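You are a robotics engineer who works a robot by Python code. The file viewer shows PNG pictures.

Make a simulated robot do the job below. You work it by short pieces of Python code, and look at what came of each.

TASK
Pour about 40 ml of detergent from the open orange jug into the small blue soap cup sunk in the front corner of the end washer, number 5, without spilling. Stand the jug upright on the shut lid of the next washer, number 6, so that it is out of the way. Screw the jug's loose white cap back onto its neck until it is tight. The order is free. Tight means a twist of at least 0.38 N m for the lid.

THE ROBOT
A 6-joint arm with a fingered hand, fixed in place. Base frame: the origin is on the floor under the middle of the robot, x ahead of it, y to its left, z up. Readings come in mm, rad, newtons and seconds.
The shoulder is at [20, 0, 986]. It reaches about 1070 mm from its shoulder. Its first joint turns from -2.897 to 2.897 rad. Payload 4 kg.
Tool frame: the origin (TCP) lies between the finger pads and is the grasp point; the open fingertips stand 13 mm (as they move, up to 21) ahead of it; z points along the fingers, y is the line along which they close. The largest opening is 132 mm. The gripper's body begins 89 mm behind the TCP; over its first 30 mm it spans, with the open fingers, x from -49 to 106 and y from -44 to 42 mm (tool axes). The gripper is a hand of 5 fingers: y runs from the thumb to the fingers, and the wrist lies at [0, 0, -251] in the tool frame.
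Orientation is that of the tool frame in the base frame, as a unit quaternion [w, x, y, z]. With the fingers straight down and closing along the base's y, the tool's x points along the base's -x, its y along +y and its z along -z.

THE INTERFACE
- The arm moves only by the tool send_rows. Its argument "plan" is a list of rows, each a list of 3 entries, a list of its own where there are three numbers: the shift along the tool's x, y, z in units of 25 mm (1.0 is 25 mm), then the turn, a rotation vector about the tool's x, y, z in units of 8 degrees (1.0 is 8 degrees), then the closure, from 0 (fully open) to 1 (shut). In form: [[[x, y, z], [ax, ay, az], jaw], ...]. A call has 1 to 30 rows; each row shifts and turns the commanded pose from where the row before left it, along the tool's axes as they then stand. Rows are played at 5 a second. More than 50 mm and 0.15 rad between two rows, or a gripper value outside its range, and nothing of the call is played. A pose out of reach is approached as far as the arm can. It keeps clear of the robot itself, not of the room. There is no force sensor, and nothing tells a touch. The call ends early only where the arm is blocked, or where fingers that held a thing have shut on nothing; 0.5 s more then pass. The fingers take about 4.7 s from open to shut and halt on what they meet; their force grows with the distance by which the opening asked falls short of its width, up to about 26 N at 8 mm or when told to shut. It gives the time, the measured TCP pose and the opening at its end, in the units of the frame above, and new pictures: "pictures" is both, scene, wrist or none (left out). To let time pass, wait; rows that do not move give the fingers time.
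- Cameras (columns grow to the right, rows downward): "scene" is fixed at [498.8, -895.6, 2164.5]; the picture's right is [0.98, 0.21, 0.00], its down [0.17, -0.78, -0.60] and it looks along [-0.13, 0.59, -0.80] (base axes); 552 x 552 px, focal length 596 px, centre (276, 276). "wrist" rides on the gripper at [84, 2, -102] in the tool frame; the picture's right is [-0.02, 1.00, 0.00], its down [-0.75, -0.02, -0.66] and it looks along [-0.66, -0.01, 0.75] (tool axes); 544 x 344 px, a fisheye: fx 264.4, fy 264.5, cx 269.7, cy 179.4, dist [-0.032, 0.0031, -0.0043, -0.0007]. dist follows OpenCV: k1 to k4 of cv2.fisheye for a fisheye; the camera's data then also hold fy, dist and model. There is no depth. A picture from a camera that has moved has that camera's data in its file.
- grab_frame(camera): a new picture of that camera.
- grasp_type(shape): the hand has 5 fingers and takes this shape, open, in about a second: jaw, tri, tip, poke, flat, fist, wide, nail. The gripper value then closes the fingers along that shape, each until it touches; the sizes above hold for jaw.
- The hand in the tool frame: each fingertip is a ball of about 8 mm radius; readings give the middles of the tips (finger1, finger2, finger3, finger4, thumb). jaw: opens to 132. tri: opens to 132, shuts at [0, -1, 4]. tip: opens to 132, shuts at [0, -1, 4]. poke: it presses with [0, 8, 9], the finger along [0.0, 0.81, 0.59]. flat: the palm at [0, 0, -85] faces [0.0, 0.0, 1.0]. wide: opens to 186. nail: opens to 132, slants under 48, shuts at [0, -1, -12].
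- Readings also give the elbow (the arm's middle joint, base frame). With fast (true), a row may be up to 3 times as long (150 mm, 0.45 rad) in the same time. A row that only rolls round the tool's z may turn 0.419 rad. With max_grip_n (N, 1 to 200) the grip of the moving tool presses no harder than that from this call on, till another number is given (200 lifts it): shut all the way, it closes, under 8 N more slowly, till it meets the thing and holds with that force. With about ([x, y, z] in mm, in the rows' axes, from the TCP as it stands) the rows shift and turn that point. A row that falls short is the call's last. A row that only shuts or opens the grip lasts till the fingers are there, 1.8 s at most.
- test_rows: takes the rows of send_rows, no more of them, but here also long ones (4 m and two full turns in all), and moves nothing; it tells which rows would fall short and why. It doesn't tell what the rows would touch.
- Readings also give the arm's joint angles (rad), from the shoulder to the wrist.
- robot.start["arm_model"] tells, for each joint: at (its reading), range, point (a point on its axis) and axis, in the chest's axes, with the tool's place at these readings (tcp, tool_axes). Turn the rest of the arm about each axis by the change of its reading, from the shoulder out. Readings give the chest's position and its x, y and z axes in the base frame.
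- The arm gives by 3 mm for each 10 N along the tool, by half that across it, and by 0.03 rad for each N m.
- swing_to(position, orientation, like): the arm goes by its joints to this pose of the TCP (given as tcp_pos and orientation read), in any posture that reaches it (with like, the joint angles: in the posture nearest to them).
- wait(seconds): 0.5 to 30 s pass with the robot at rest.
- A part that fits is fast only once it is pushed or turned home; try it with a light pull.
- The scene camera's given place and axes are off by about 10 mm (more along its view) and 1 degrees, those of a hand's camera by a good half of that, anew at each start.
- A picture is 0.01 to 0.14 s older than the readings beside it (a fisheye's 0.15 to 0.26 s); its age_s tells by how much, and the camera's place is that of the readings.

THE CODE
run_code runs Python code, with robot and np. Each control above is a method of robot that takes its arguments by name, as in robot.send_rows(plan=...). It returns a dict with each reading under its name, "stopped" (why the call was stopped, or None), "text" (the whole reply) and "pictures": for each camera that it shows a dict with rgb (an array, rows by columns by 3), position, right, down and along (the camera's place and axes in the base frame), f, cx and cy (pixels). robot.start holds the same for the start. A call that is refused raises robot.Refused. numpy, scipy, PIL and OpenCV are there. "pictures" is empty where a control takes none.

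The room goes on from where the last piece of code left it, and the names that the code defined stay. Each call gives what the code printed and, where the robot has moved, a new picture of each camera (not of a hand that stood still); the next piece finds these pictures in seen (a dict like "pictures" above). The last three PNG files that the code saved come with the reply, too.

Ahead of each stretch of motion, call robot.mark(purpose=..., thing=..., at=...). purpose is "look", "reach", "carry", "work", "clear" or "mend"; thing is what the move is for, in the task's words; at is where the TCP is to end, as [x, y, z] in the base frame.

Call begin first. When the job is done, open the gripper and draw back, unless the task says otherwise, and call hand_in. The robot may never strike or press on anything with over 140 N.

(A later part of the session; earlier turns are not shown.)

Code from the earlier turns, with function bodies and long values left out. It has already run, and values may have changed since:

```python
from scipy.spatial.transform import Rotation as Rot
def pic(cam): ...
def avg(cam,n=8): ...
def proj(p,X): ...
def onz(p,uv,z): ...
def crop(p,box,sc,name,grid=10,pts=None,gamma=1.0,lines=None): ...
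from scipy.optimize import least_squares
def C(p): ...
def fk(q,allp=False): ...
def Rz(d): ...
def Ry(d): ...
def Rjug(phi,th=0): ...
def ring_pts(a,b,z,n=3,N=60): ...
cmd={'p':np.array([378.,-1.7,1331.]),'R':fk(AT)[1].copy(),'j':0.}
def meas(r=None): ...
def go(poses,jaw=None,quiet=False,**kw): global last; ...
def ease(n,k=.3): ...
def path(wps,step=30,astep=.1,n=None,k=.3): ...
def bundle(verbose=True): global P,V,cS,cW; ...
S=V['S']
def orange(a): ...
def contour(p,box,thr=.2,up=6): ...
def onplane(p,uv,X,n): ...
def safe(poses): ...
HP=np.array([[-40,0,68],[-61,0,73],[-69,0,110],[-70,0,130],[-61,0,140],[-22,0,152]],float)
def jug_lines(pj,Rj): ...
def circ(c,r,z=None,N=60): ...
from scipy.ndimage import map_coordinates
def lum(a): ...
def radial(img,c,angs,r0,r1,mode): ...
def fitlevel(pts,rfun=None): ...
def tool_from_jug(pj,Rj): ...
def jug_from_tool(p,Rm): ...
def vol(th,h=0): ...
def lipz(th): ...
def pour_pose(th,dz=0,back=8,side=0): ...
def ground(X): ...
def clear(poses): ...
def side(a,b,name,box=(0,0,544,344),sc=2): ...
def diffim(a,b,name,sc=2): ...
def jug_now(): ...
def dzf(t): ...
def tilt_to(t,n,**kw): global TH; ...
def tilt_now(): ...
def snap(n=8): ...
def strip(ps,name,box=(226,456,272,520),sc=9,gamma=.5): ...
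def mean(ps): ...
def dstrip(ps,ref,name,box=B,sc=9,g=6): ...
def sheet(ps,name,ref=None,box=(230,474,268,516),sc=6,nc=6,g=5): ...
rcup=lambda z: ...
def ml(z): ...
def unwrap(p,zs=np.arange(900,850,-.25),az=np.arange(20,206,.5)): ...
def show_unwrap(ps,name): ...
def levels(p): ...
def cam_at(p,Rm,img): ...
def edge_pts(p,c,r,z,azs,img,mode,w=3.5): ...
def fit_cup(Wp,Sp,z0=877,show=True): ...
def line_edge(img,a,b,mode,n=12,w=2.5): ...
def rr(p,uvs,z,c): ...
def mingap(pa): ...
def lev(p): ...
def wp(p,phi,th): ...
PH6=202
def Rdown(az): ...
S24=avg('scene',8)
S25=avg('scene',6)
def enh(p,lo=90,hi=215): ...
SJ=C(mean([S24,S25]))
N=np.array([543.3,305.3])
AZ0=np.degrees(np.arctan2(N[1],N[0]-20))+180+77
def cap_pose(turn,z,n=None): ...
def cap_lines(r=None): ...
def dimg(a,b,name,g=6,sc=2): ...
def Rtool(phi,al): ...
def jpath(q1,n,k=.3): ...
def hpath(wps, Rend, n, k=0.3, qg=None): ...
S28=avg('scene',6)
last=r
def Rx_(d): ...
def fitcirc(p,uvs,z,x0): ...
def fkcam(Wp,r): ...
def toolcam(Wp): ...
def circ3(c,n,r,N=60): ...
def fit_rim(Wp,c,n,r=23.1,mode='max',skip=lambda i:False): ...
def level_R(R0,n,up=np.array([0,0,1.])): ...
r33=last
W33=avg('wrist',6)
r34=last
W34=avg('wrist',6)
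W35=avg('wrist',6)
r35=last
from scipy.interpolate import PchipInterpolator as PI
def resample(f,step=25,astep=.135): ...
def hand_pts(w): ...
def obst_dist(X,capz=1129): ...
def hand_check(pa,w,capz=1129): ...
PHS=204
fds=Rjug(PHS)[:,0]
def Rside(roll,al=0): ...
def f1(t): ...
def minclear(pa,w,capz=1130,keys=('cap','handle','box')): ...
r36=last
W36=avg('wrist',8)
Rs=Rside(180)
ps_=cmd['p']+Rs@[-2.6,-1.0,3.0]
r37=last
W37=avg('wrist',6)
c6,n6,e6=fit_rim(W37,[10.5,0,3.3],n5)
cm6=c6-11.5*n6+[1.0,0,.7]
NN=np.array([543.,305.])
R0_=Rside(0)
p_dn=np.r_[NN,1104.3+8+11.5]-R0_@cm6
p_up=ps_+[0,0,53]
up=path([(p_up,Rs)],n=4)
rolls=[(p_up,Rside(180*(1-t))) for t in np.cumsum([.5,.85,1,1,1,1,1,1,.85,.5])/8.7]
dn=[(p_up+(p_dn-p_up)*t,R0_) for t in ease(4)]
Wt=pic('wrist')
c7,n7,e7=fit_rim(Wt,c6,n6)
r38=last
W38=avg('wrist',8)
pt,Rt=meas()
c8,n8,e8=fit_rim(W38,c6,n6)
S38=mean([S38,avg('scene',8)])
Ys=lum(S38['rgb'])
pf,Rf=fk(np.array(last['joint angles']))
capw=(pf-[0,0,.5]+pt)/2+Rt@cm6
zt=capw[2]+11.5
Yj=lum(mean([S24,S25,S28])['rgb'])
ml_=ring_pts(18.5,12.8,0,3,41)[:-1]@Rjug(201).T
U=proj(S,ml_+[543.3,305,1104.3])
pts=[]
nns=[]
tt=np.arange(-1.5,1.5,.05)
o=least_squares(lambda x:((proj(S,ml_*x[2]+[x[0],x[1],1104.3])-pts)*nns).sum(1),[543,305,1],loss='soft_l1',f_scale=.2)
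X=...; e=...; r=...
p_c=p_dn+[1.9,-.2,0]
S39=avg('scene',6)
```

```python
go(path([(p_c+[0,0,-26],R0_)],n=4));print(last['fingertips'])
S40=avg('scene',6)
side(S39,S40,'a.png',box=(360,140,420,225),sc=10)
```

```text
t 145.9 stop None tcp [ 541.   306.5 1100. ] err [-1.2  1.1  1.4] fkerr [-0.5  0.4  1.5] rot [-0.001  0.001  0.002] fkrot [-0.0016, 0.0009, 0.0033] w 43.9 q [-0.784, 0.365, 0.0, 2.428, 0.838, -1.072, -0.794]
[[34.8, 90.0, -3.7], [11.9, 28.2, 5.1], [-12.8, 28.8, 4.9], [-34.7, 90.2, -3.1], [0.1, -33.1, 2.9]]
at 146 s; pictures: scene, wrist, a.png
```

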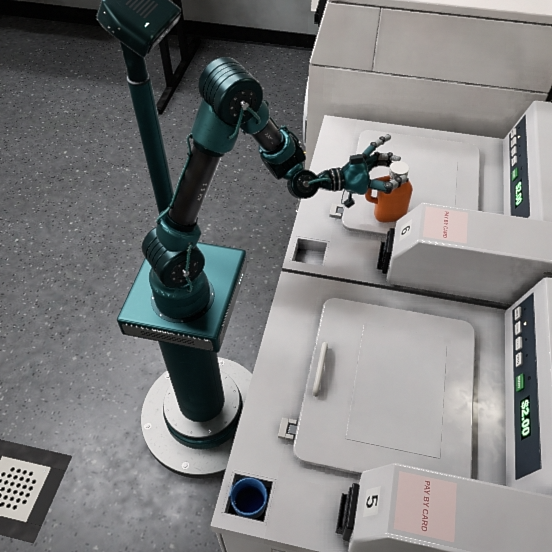

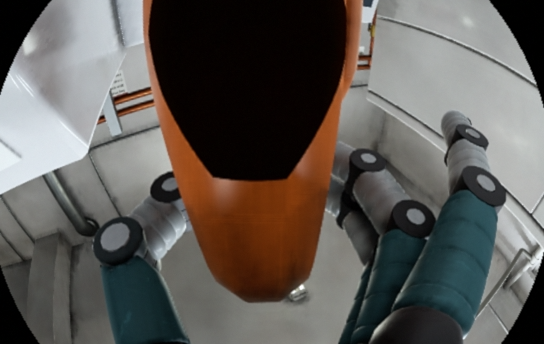

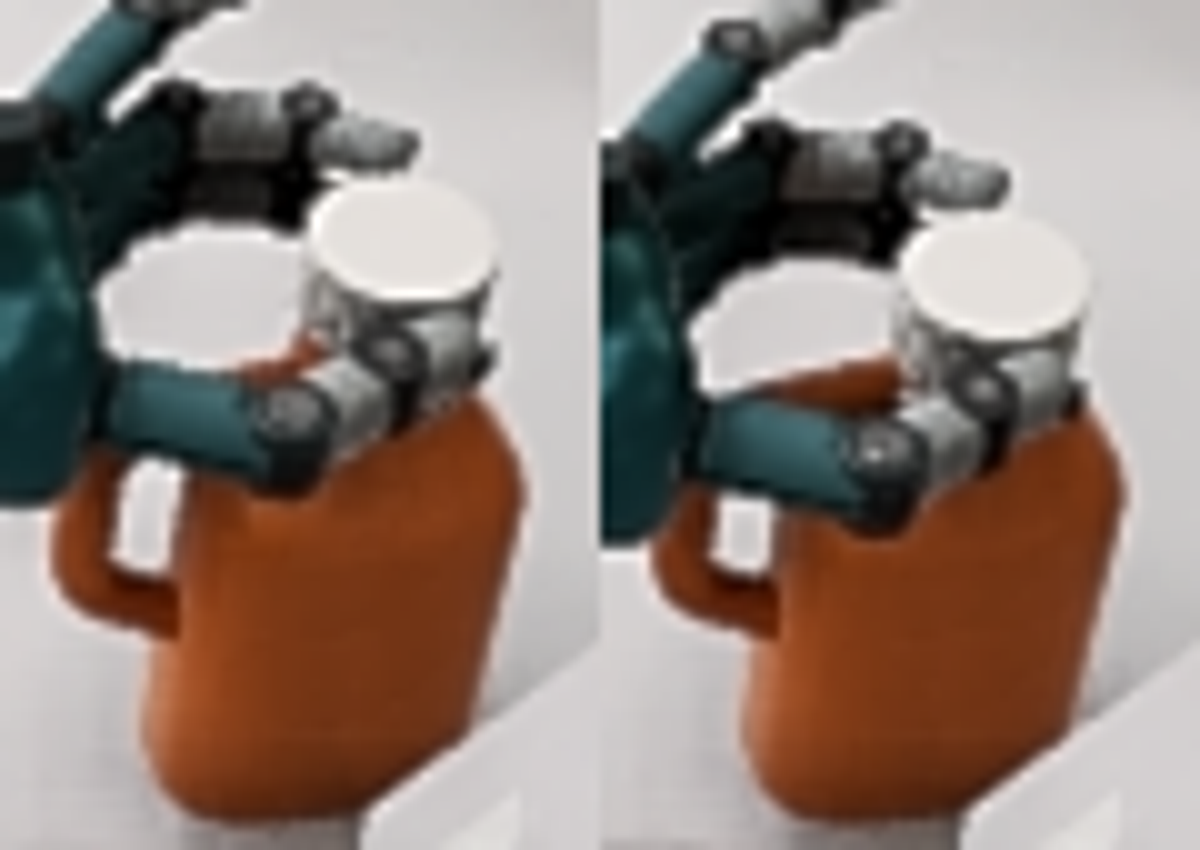

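```python
N=np.array([543.6,304.9]);CO=np.array([0,.5,0])
p_s=cmd['p'].copy();p_e,R_e=cap_pose(0,1108)
def f2(t):
    p=PI([0,.2,.55,1],[p_s,p_s-5*fds+[0,0,14],np.r_[N,1120]-3*fds,p_e])(t)
    al=float(PI([0,.08,.8,1],[0,3,87,90])(t));ph_=float(PI([0,.15,.6,1],[PHS,PHS+.5,AZ0-77,AZ0-77])(t));ro=float(PI([0,.3,.7,1],[0,-1,-45,-77])(t))
    return p,Rtool(ph_,al)@Rz(ro)
print(np.abs(f2(1)[1]-R_e).max())
pa=resample(f2,15,.14);hand_check(pa,75,1112)
mc=minclear(pa,75,1112);assert min(mc.values())>6,mc
safe(pa)
robot.mark(purpose='reach',thing='white cap on the neck of the jug',at=p_e.round().tolist())
go([(p_s,cmd['R'].copy())]*2,.43);assert last['grip_width']>68
go(pa);r41=last;print(last['fingertips'])
W41=avg('wrist',8);S41=avg('scene',8)
crop(fkcam(W41,r41),(170,50,380,240),6,'a.png',lines=[circ(N,24,1111),circ(N,24,1088),circ(N,24.3,1079.3)])
side(SJ,S41,'b.png',box=(360,140,420,225),sc=10)
```

```text
2.7601657513722657e-16
[ 540.  305. 1103.] [-0.76  0.31  0.    2.42  0.68 -1.02 -0.95] 0.0 {'cap': 11, 'handle': 10, 'box': 57}
[ 538.  304. 1110.] [-0.7   0.22  0.    2.38  0.42 -0.85 -1.22] 0.0 {'cap': 12, 'handle': 18, 'box': 61}
[ 538.  303. 1113.] [-0.65  0.14  0.    2.32  0.25 -0.61 -1.38] 0.0 {'cap': 11, 'handle': 28, 'box': 62}
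[ 538.  303. 1115.] [-0.61  0.1   0.    2.24  0.16 -0.37 -1.47] 0.0 {'cap': 12, 'handle': 37, 'box': 63}
[ 538.  303. 1117.] [-0.59  0.09  0.    2.15  0.1  -0.13 -1.53] 0.0 {'cap': 12, 'handle': 36, 'box': 63}
[ 539.  303. 1118.] [-0.56  0.09  0.    2.06  0.06  0.08 -1.6 ] 0.0 {'cap': 13, 'handle': 34, 'box': 64}
[ 539.  303. 1119.] [-0.55  0.11  0.    1.97  0.04  0.27 -1.69] 0.0 {'cap': 13, 'handle': 32, 'box': 65}
[ 540.  304. 1119.] [-0.54  0.14  0.    1.88  0.02  0.44 -1.78] 0.0 {'cap': 13, 'handle': 30, 'box': 66}
[ 540.  304. 1120.] [-0.53  0.17  0.    1.79  0.01  0.6  -1.87] 0.0 {'cap': 13, 'handle': 28, 'box': 68}
[ 541.  304. 1120.] [-0.53  0.21  0.    1.7   0.    0.74 -1.97] 0.0 {'cap': 13, 'handle': 25, 'box': 69}
[ 541.  304. 1120.] [-0.53  0.25  0.    1.61  0.    0.88 -2.07] 0.0 {'cap': 13, 'handle': 23, 'box': 72}
[ 541.  304. 1120.] [-0.53  0.3   0.    1.52 -0.    1.02 -2.17] 0.0 {'cap': 14, 'handle': 21, 'box': 74}
[ 542.  304. 1119.] [-0.53  0.35  0.    1.43 -0.    1.15 -2.27] 0.0 {'cap': 14, 'handle': 20, 'box': 77}
[ 542.  304. 1118.] [-0.53  0.4   0.    1.35 -0.    1.27 -2.38] 0.0 {'cap': 13, 'handle': 20, 'box': 81}
[ 543.  304. 1117.] [-0.53  0.44  0.    1.28 -0.    1.36 -2.5 ] 0.0 {'cap': 12, 'handle': 19, 'box': 85}
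[ 543.  304. 1115.] [-0.53  0.46  0.    1.25 -0.    1.4  -2.64] 0.0 {'cap': 12, 'handle': 17, 'box': 91}
[ 544.  305. 1112.] [-0.53  0.48  0.    1.23 -0.    1.42 -2.77] 0.0 {'cap': 12, 'handle': 15, 'box': 97}
[ 544.  305. 1109.] [-0.53  0.48  0.    1.23 -0.    1.43 -2.87] 0.0 {'cap': 13, 'handle': 13, 'box': 95}
[ 544.  305. 1108.] [-0.53  0.48  0.    1.23 -0.    1.43 -2.92] 0.0 {'cap': 13, 'handle': 12, 'box': 94}
t 147.7 stop None tcp [ 542.3  305.2 1098.9] err [ 0.1 -0.2  0.3] fkerr [-0.  -0.1  0.4] rot [-0.001  0.003  0.005] fkrot [0.0008, 0.0032, 0.003] w 75.0 q [-0.784, 0.367, 0.0, 2.428, 0.841, -1.07, -0.791]
t 151.9 stop None tcp [ 544.2  306.4 1108.3] err [0.1 1.4 0.3] fkerr [0.1 0.9 1.5] rot [-0.  0.  0.] fkrot [0.0025, -0.0001, 0.0008] w 75.1 q [-0.529, 0.483, 0.0, 1.225, 0.003, 1.431, -2.916]
[[35.0, 103.4, -12.3], [11.5, 45.7, 5.6], [-12.2, 45.1, 5.7], [-34.9, 103.1, -11.4], [-0.2, -48.1, 2.7]]
at 152 s; pictures: scene, wrist, a.png, b.png
```

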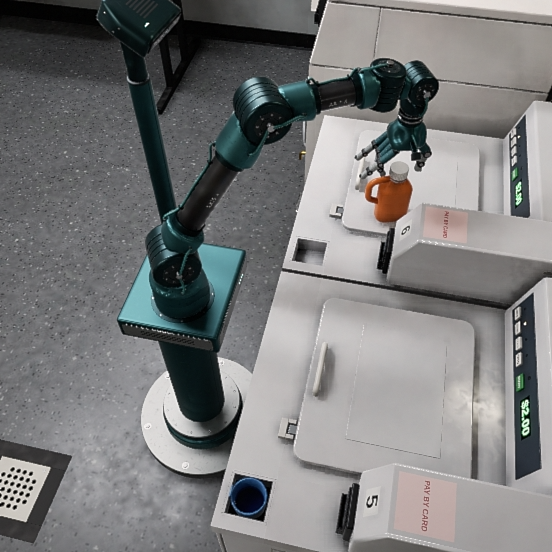

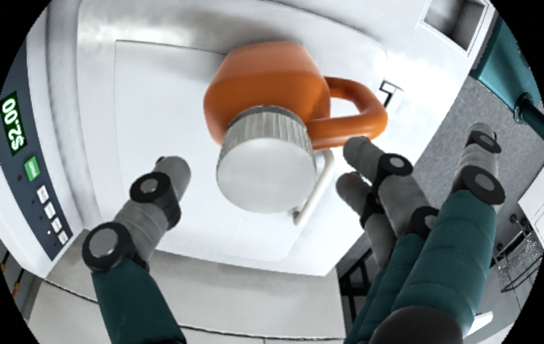

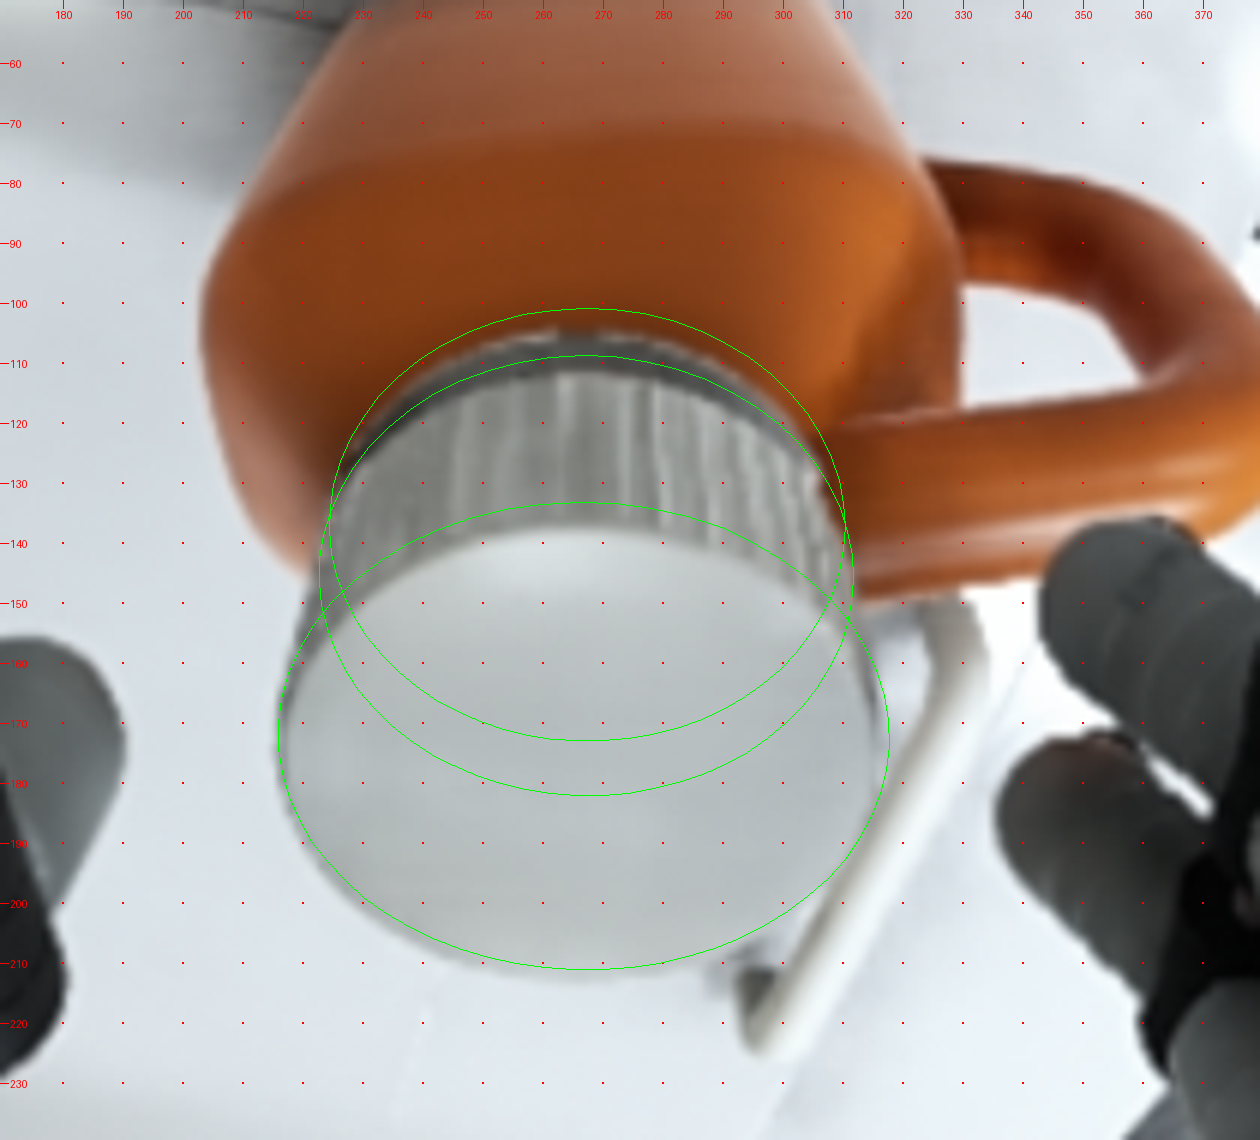

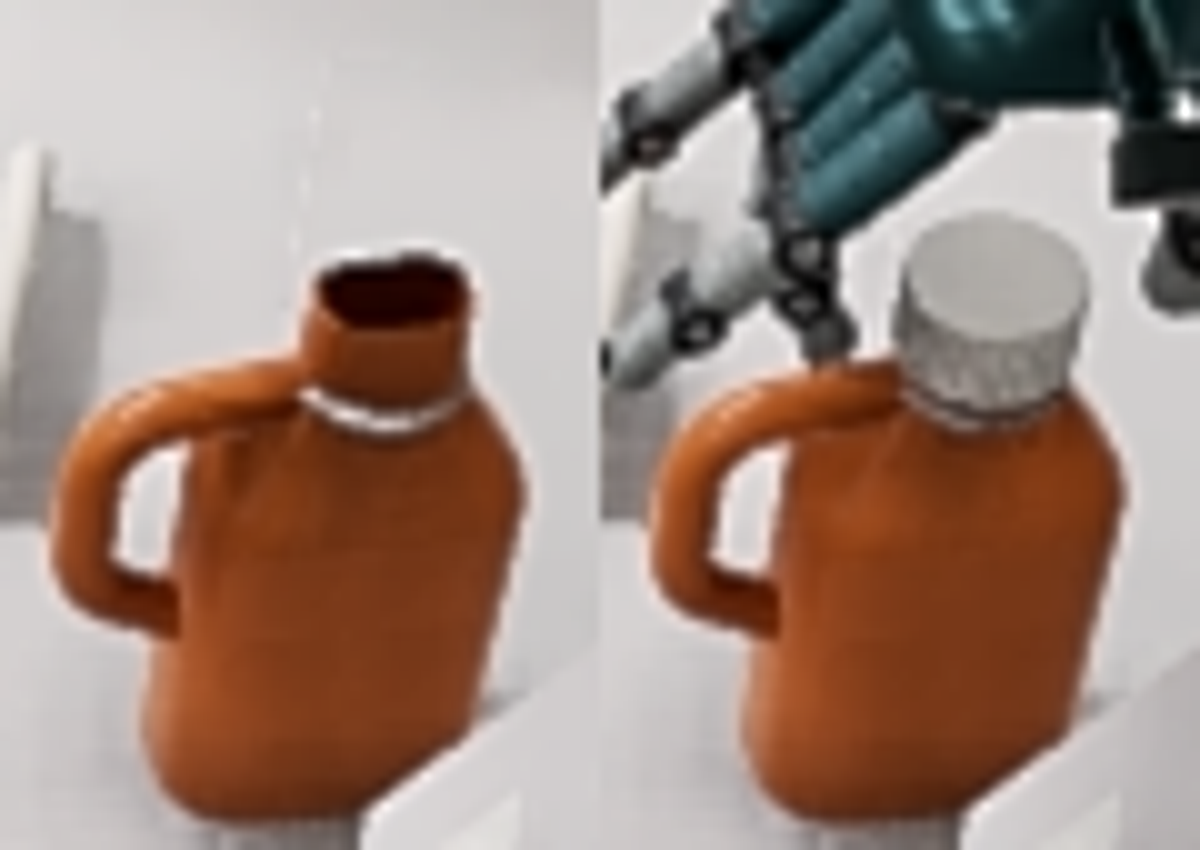

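```python
N=np.array([543.9,305.2]);CO=np.array([0,.3,0])
robot.mark(purpose='work',thing='screw the white cap onto the orange jug',at=[544,305,1100])
pa=path([cap_pose(0,1106)],n=2)
go(pa+[pa[-1]]*2,[.5,.56,1,1],max_grip_n=10);print(last['fingertips'])
W42=avg('wrist',2)
assert last['stopped'] is None and 36<last['grip_width']<48
TW=0;ZT=1106
def twist(to,z,n,**kw):
    global TW,ZT
    pa=[cap_pose(TW+(to-TW)*t,ZT+(z-ZT)*t) for t in np.arange(1,n+1)/n];TW,ZT=to,z;return pa
pa=twist(5,1103.7,1)+twist(120,1102.3,14)
go(safe(pa));r43=last;print(last['fingertips'])
W43=avg('wrist',3);S43=avg('scene',3)
side(W42,W43,'a.png',box=(180,60,360,240),sc=4)
side(S41,S43,'b.png',box=(360,140,420,225),sc=10)
```

```text
t 155.0 stop None tcp [ 545.8  305.5 1105.7] err [ 1.6  0.2 -0.3] fkerr [-0.4  0.2  0.2] rot [-0.001 -0.002  0.003] fkrot [0.0006, 0.0006, 0.0028] w 40.7 q [-0.529, 0.483, 0.0, 1.234, 0.005, 1.424, -2.916]
[[34.0, 79.1, 2.9], [11.2, 26.8, 4.8], [-10.9, 25.4, 5.3], [-34.6, 80.0, 3.5], [-0.4, -31.5, 3.1]]
t 158.4 stop None tcp [ 543.3  305.1 1103.9] err [-0.5  0.2  1.6] fkerr [-0.2  1.   1.5] rot [0.004 0.004 0.   ] fkrot [0.005, 0.0028, -0.0017] w 40.5 q [-0.531, 0.487, 0.0, 1.234, 0.012, 1.426, -0.831]
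[[34.4, 77.5, 3.5], [11.2, 26.8, 4.8], [-10.9, 25.4, 5.3], [-35.3, 78.0, 2.6], [-0.4, -31.5, 3.1]]
at 158 s; pictures: scene, wrist, a.png, b.png
```

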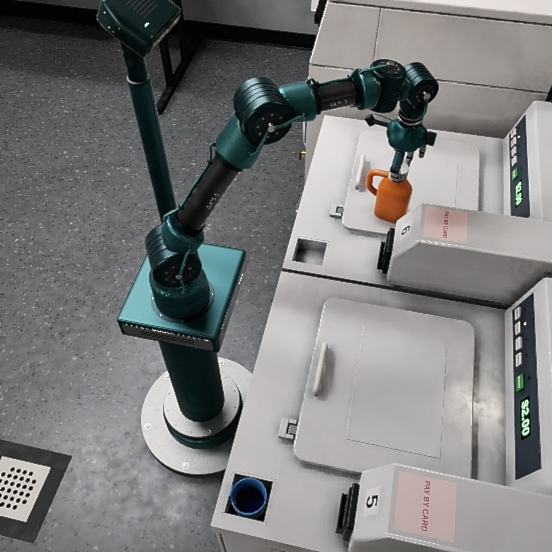

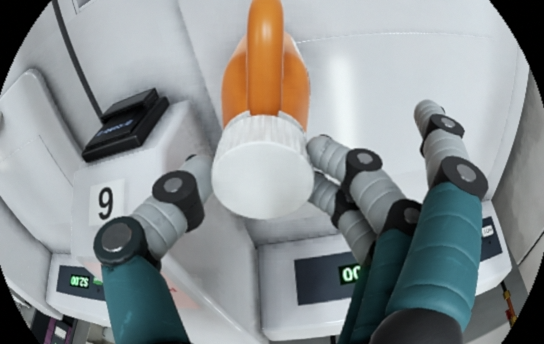

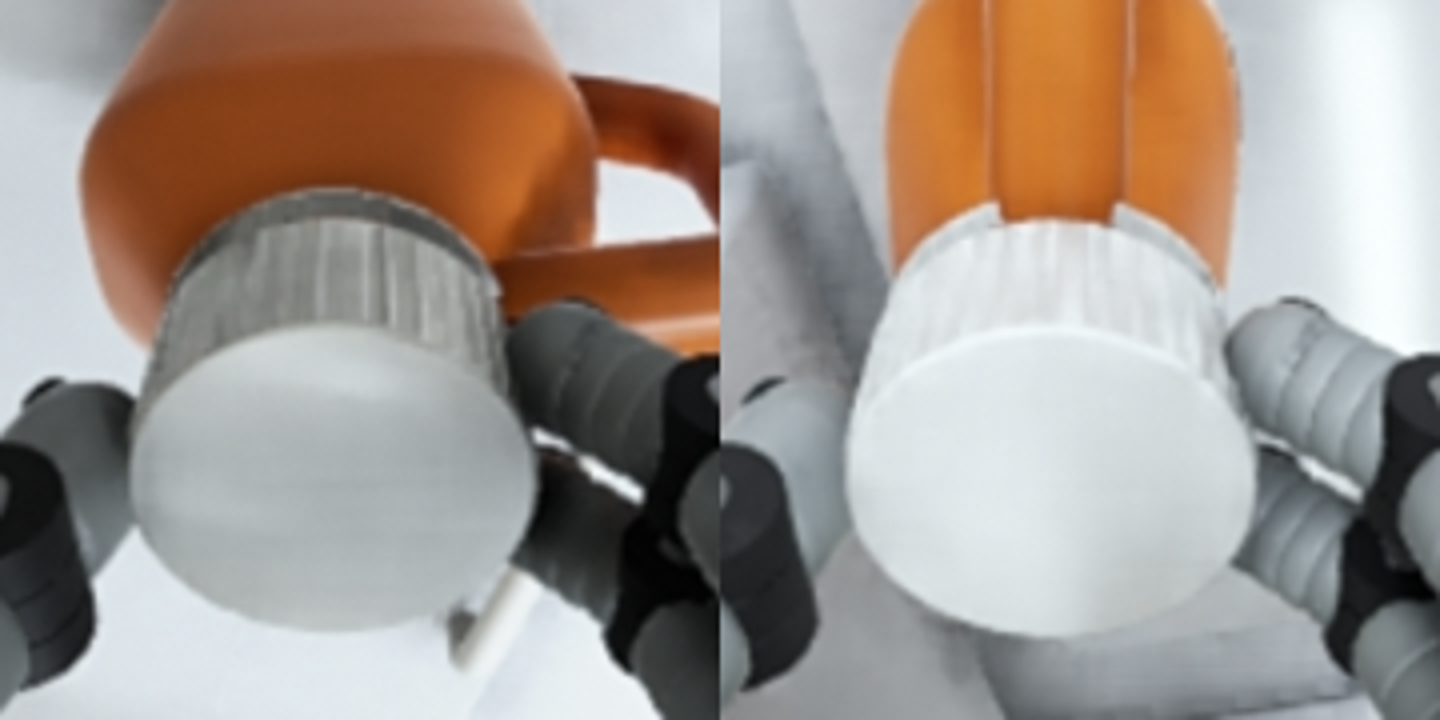

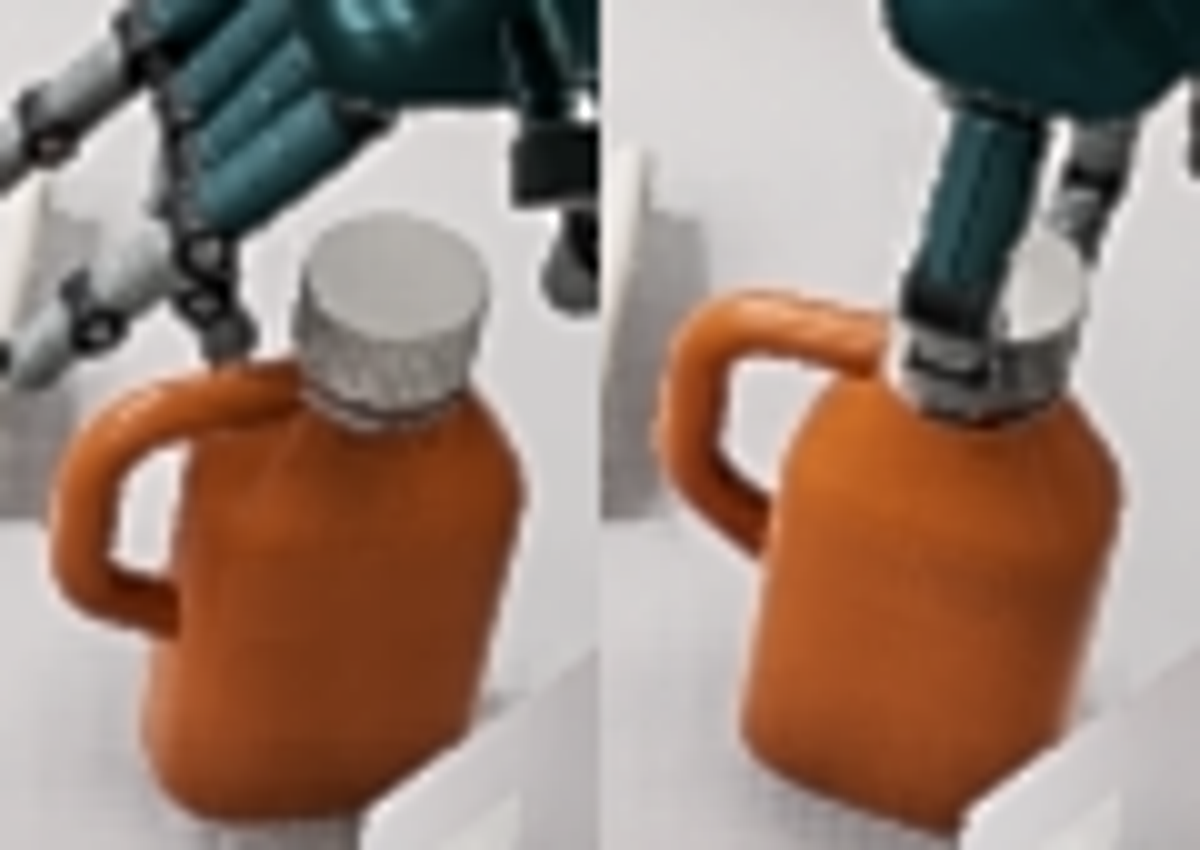

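```python
def jug_phi(Sp,n=None):
    n=N if n is None else n
    m=np.clip((orange(Sp['rgb'])-.05)/.3,0,1);Hh=np.concatenate([np.linspace(a,b,8) for a,b in zip(HP[1:-1],HP[2:])]);Hh=Hh[Hh[:,0]<-50]*[1.03,1,1];sc=[]
    ph=np.arange(-90,270,1.)
    for a in ph:
        uv=proj(S,Hh@Rjug(a).T+np.r_[n+[.7,3],928]);sc.append(map_coordinates(m,[uv[:,1],uv[:,0]],order=1).mean())
    return ph,np.array(sc)
pa=twist(122,1100.5,1)+twist(128,1098.3,1)+twist(240,1096.6,14)
go(safe(pa),max_grip_n=18);r44=last;print(last['fingertips'])
W44=avg('wrist',3);S44=avg('scene',3)
side(W43,W44,'a.png',box=(180,60,360,240),sc=4)
side(S43,S44,'b.png',box=(360,140,420,225),sc=10)
```

```text
t 162.0 stop None tcp [ 543.4  305.7 1101.9] err [-0.3  0.3  5.3] fkerr [ 0.1 -0.   4.5] rot [-0.002  0.005  0.006] fkrot [-0.0015, 0.0021, 0.004] w 40.5 q [-0.529, 0.482, 0.0, 1.25, 0.005, 1.407, 1.274]
[[34.8, 78.7, 3.3], [12.4, 26.2, 4.4], [-11.6, 25.0, 4.4], [-34.9, 77.8, 3.4], [0.6, -31.0, 3.1]]
at 162 s; pictures: scene, wrist, a.png, b.png
```

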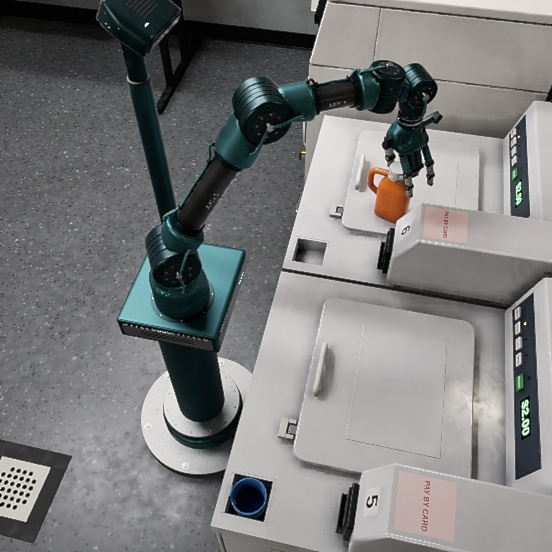

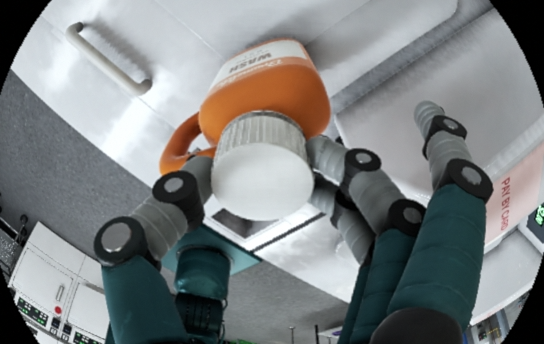

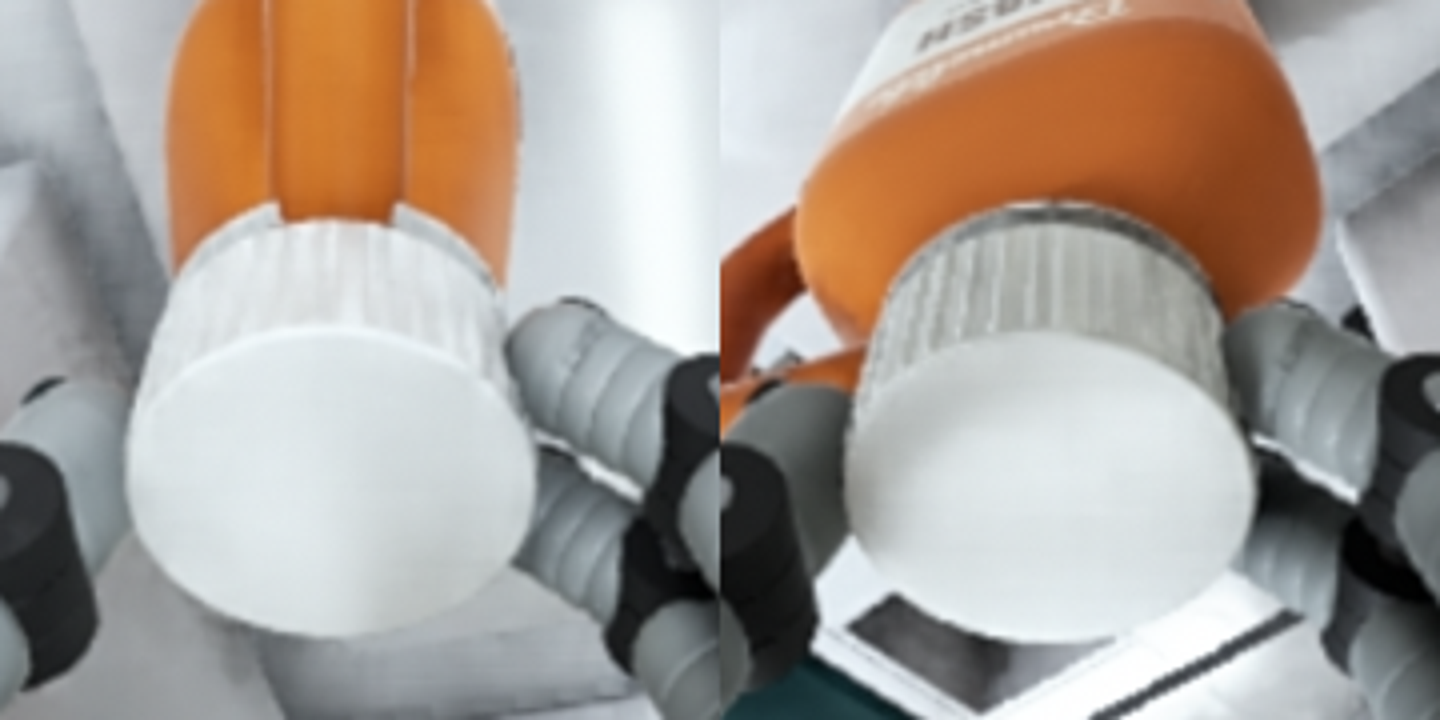

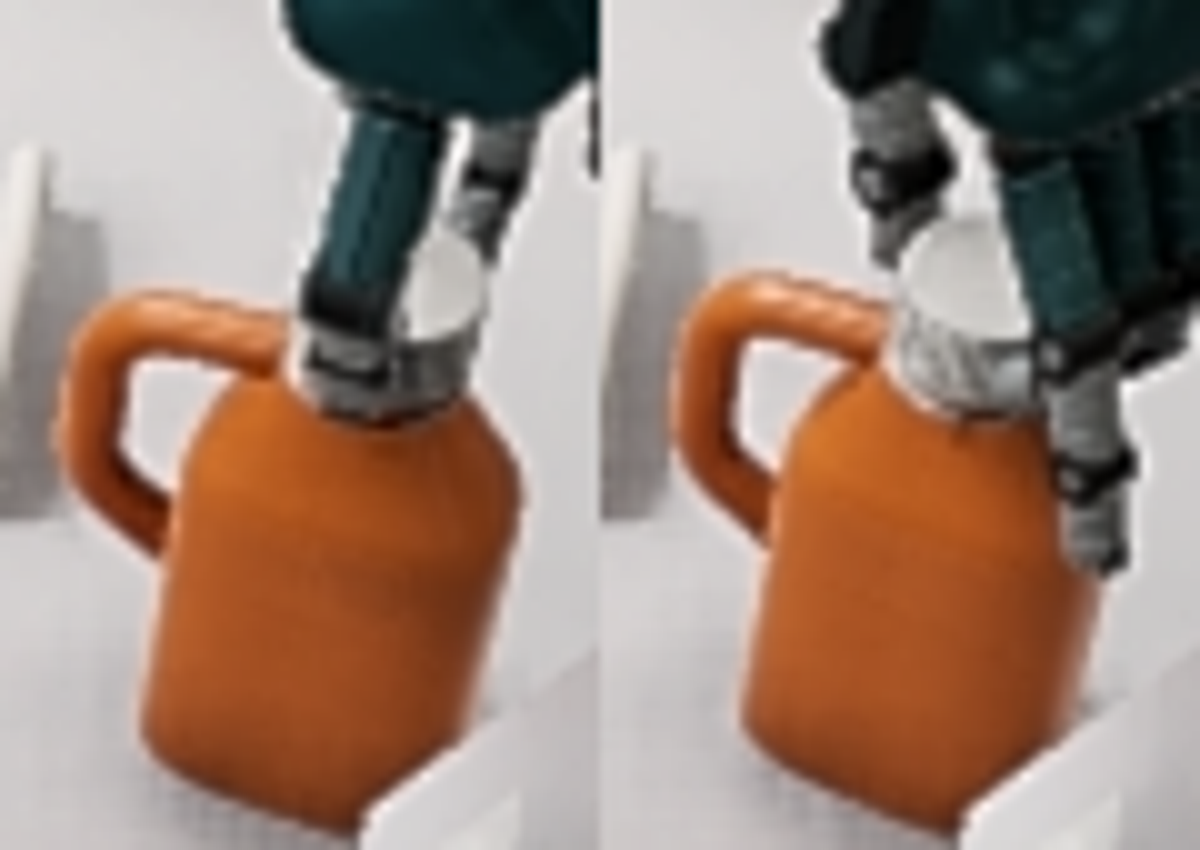

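```python
Ws=[W44];Ss=[S44]
for to,z in ((270,1092.5),(300,1091.8),(330,1091.3)):
    r=go(safe(twist(to,z,4)),max_grip_n=26,pictures='both');print(r['fingertips'])
    Ws.append(r['pictures']['wrist']);Ss.append(r['pictures']['scene'])
    lag=-Rot.from_matrix(cmd['R'].T@fk(np.array(r['joint angles']))[1]).as_rotvec()[2]
    if r['stopped'] or lag>.02 or r['grip_width']<37: break
strip(Ws,'a.png',box=(180,40,360,240),sc=2,gamma=1);strip(Ss,'b.png',box=(360,140,420,225),sc=6,gamma=1)
```

```text
t 163.2 stop None tcp [ 543.7  304.7 1101.6] err [-0.1 -0.8  9.1] fkerr [-0.1 -0.3  8.7] rot [0.004 0.001 0.002] fkrot [0.0045, -0.0006, 0.0008] w 40.0 q [-0.522, 0.483, 0.0, 1.248, -0.028, 1.41, 1.82]
[[34.8, 78.7, 3.3], [11.9, 26.2, 3.9], [-11.6, 25.0, 4.4], [-34.9, 77.8, 3.4], [-0.6, -31.8, 2.0]]
t 164.4 stop None tcp [ 543.8  305.  1101.2] err [-0.2 -0.5  9.4] fkerr [-0.   0.2  9.4] rot [ 0.004 -0.    -0.004] fkrot [0.0036, 0.0001, -0.0019] w 40.0 q [-0.525, 0.483, 0.0, 1.248, -0.016, 1.408, 2.332]
[[34.8, 78.7, 3.3], [11.9, 26.2, 3.9], [-11.6, 25.0, 4.4], [-34.9, 77.8, 3.4], [-0.6, -31.8, 2.0]]
t 165.8 stop None tcp [ 544.8  305.7 1100.3] err [0.7 0.3 9. ] fkerr [0.1 0.3 8.7] rot [ 0.003  0.001 -0.001] fkrot [0.0002, 0.0009, -0.0008] w 40.0 q [-0.529, 0.485, 0.0, 1.248, 0.005, 1.408, 2.84]
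[[34.8, 78.7, 3.3], [11.9, 26.2, 3.9], [-11.6, 25.0, 4.4], [-34.9, 77.8, 3.4], [-0.6, -31.8, 2.0]]
at 166 s; pictures: scene, wrist, a.png, b.png
```

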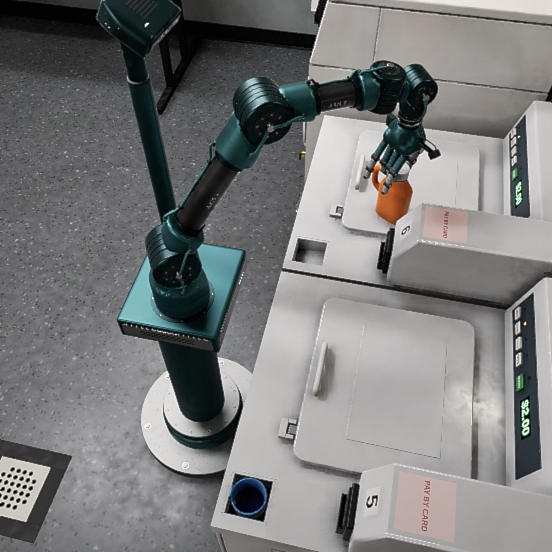

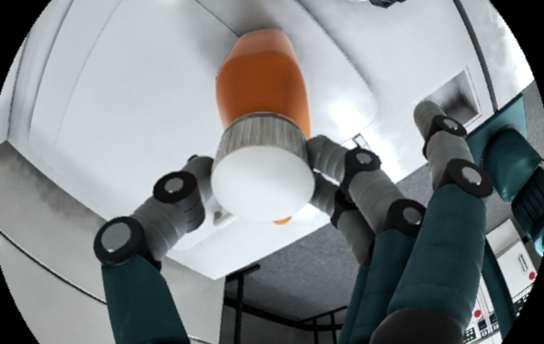

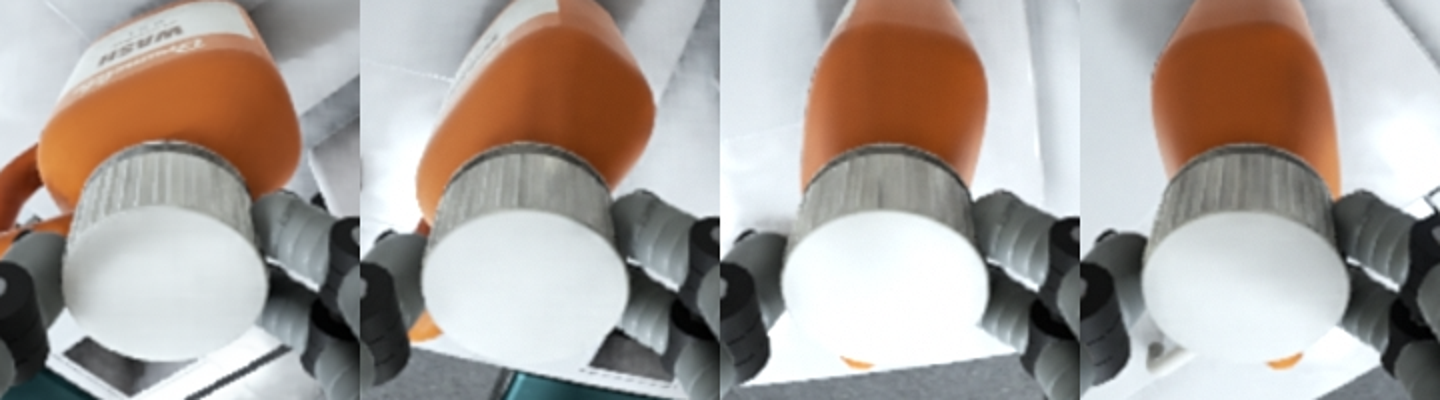

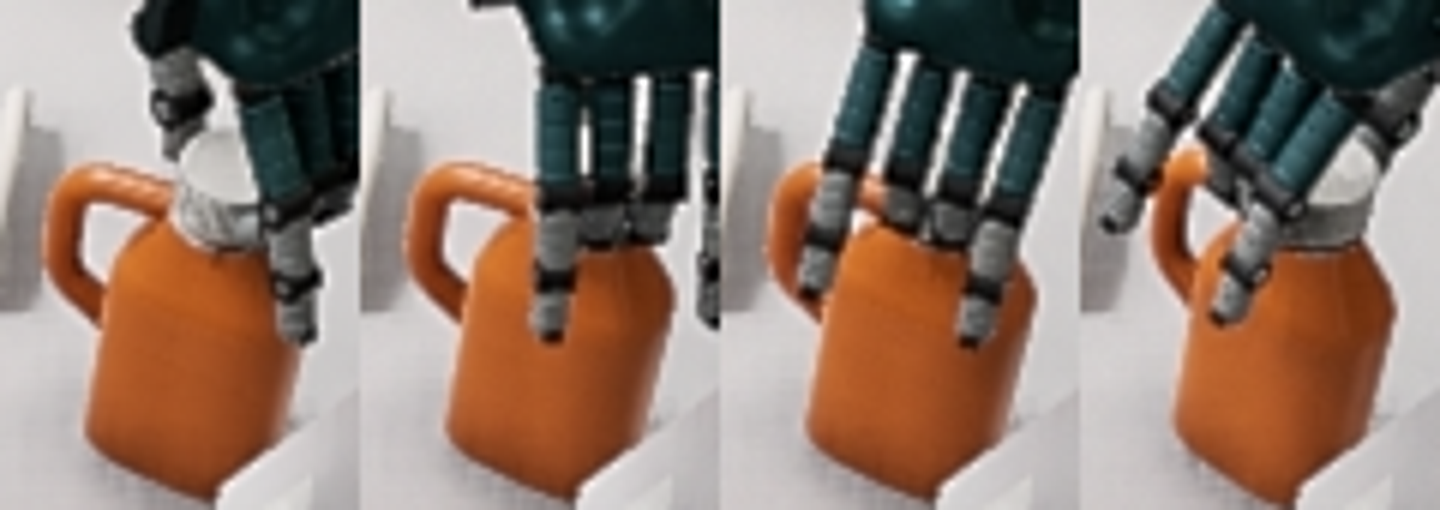

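```python
print(cmd, N, CO, AZ0, TW, ZT)
print(last['text'])
Sn=avg('scene',4); Wn=avg('wrist',4)
from PIL import Image
Image.fromarray(np.clip(Sn['rgb'],0,255).astype(np.uint8)).resize((1104,1104),Image.LANCZOS).save('s.png')
Image.fromarray(np.clip(Wn['rgb'],0,255).astype(np.uint8)).resize((1088,688),Image.LANCZOS).save('w.png')
```

```text
{'p': array([ 544.104,  305.42 , 1091.3  ]), 'R': array([[ 0.734, -0.679,  0.   ],
       [-0.679, -0.734,  0.   ],
       [ 0.   , -0.   , -1.   ]]), 'j': 1.0} [543.9 305.2] [0.  0.3 0. ] 287.25984085971936 330 1091.3
clock: 165.8
tcp_pos: [544.8, 305.7, 1100.3]
orientation: [-0.001, 0.931, -0.364, 0.001]
grip_width: 40.0
shape: tip
fingertips: [[34.8, 78.7, 3.3], [11.9, 26.2, 3.9], [-11.6, 25.0, 4.4], [-34.9, 77.8, 3.4], [-0.6, -31.8, 2.0]]
joint angles: [-0.529, 0.485, 0.0, 1.248, 0.005, 1.408, 2.84]
elbow: [236.1, 122.6, 1370.2]
joints allow a turn about the tool's z of: [0.175, -5.76]
chest position: [-0.1, -0.4, 985.3]
chest axes: [[1.0, 0.0, 0.0002], [0.0, 1.0, 0.0001], [-0.0002, -0.0001, 1.0]]
at 166 s; pictures: s.png, w.png
```

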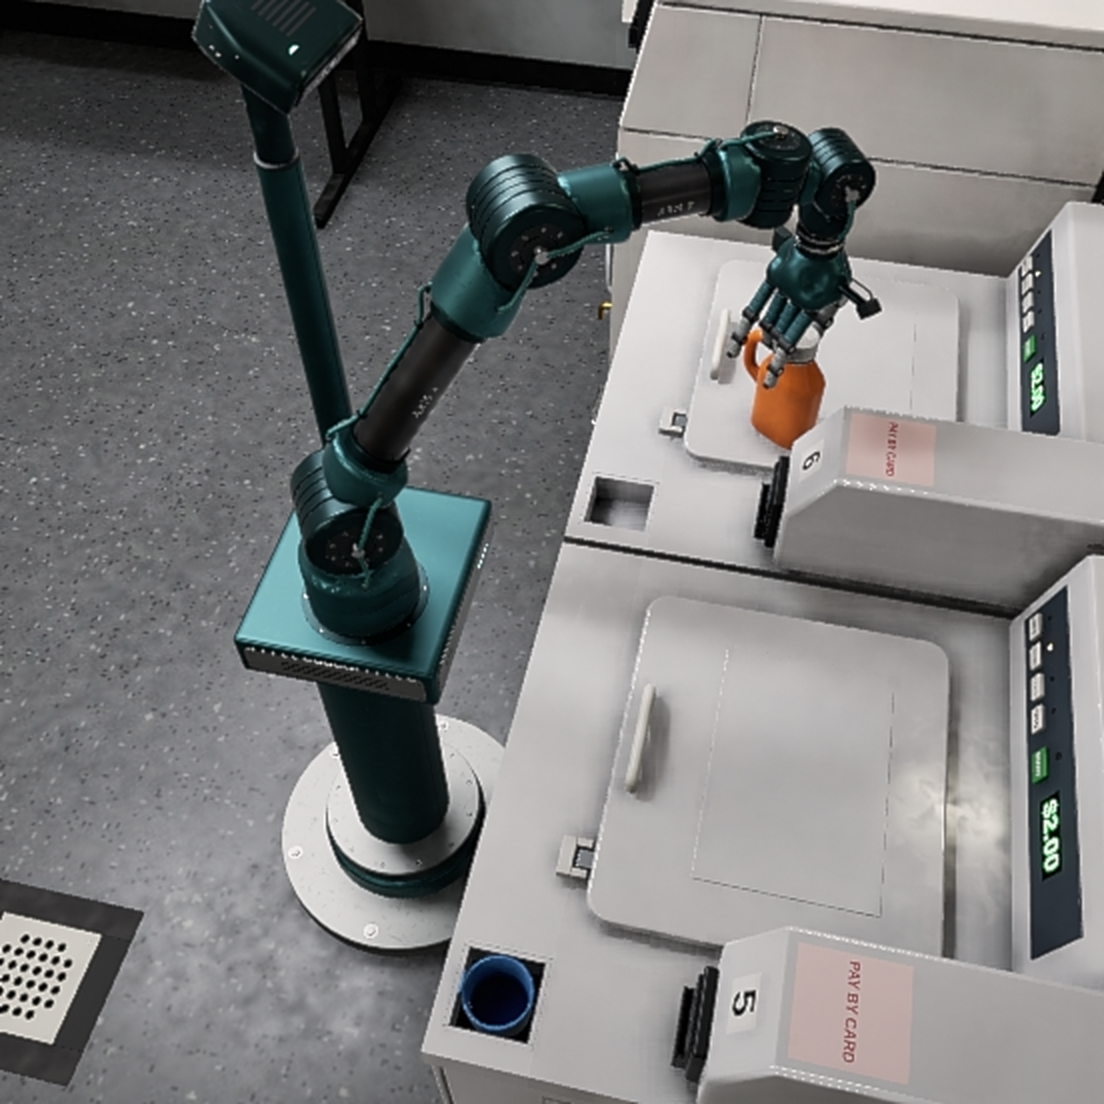

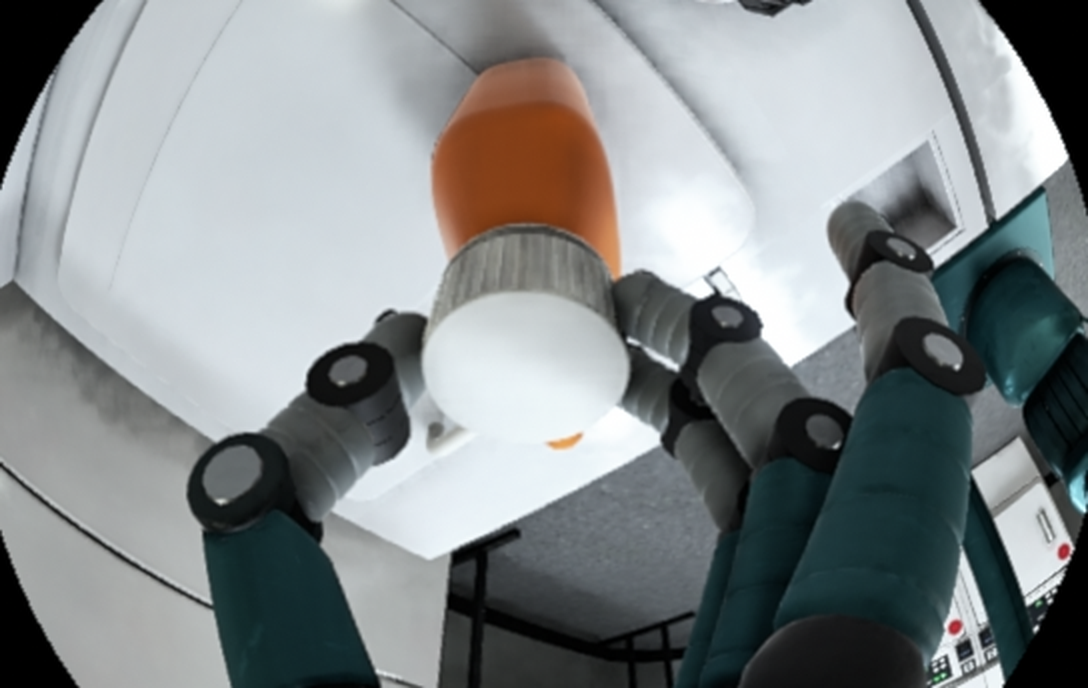

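```python
print(HP.round(1))
Wc=fkcam(Wn,last)
Sc=dict(S); Sc['rgb']=Sn['rgb']
L=jug_lines(np.r_[544.8,305.7,928],Rjug(146))
box6=[np.array([[550,207,928],[550,207,1025],[612,207,1099],[850,207,1099]]),np.array([[550,80,928],[550,80,1025],[612,80,1099],[850,80,1099]]),np.array([[417,237,935],[781,237,935]])]
def dense(l,n=12): return np.vstack([np.linspace(a,b,n) for a,b in zip(l[:-1],l[1:])])
box6=[dense(b) for b in box6]
crop(Wc,(180,0,400,260),4,'a.png',grid=20,lines=L+box6)
crop(Sc,(330,130,470,290),7,'b.png',grid=20,lines=L+box6)
```

```text
[[-40.   0.  68.]
 [-61.   0.  73.]
 [-69.   0. 110.]
 [-70.   0. 130.]
 [-61.   0. 140.]
 [-22.   0. 152.]]
at 166 s; pictures: a.png, b.png
```

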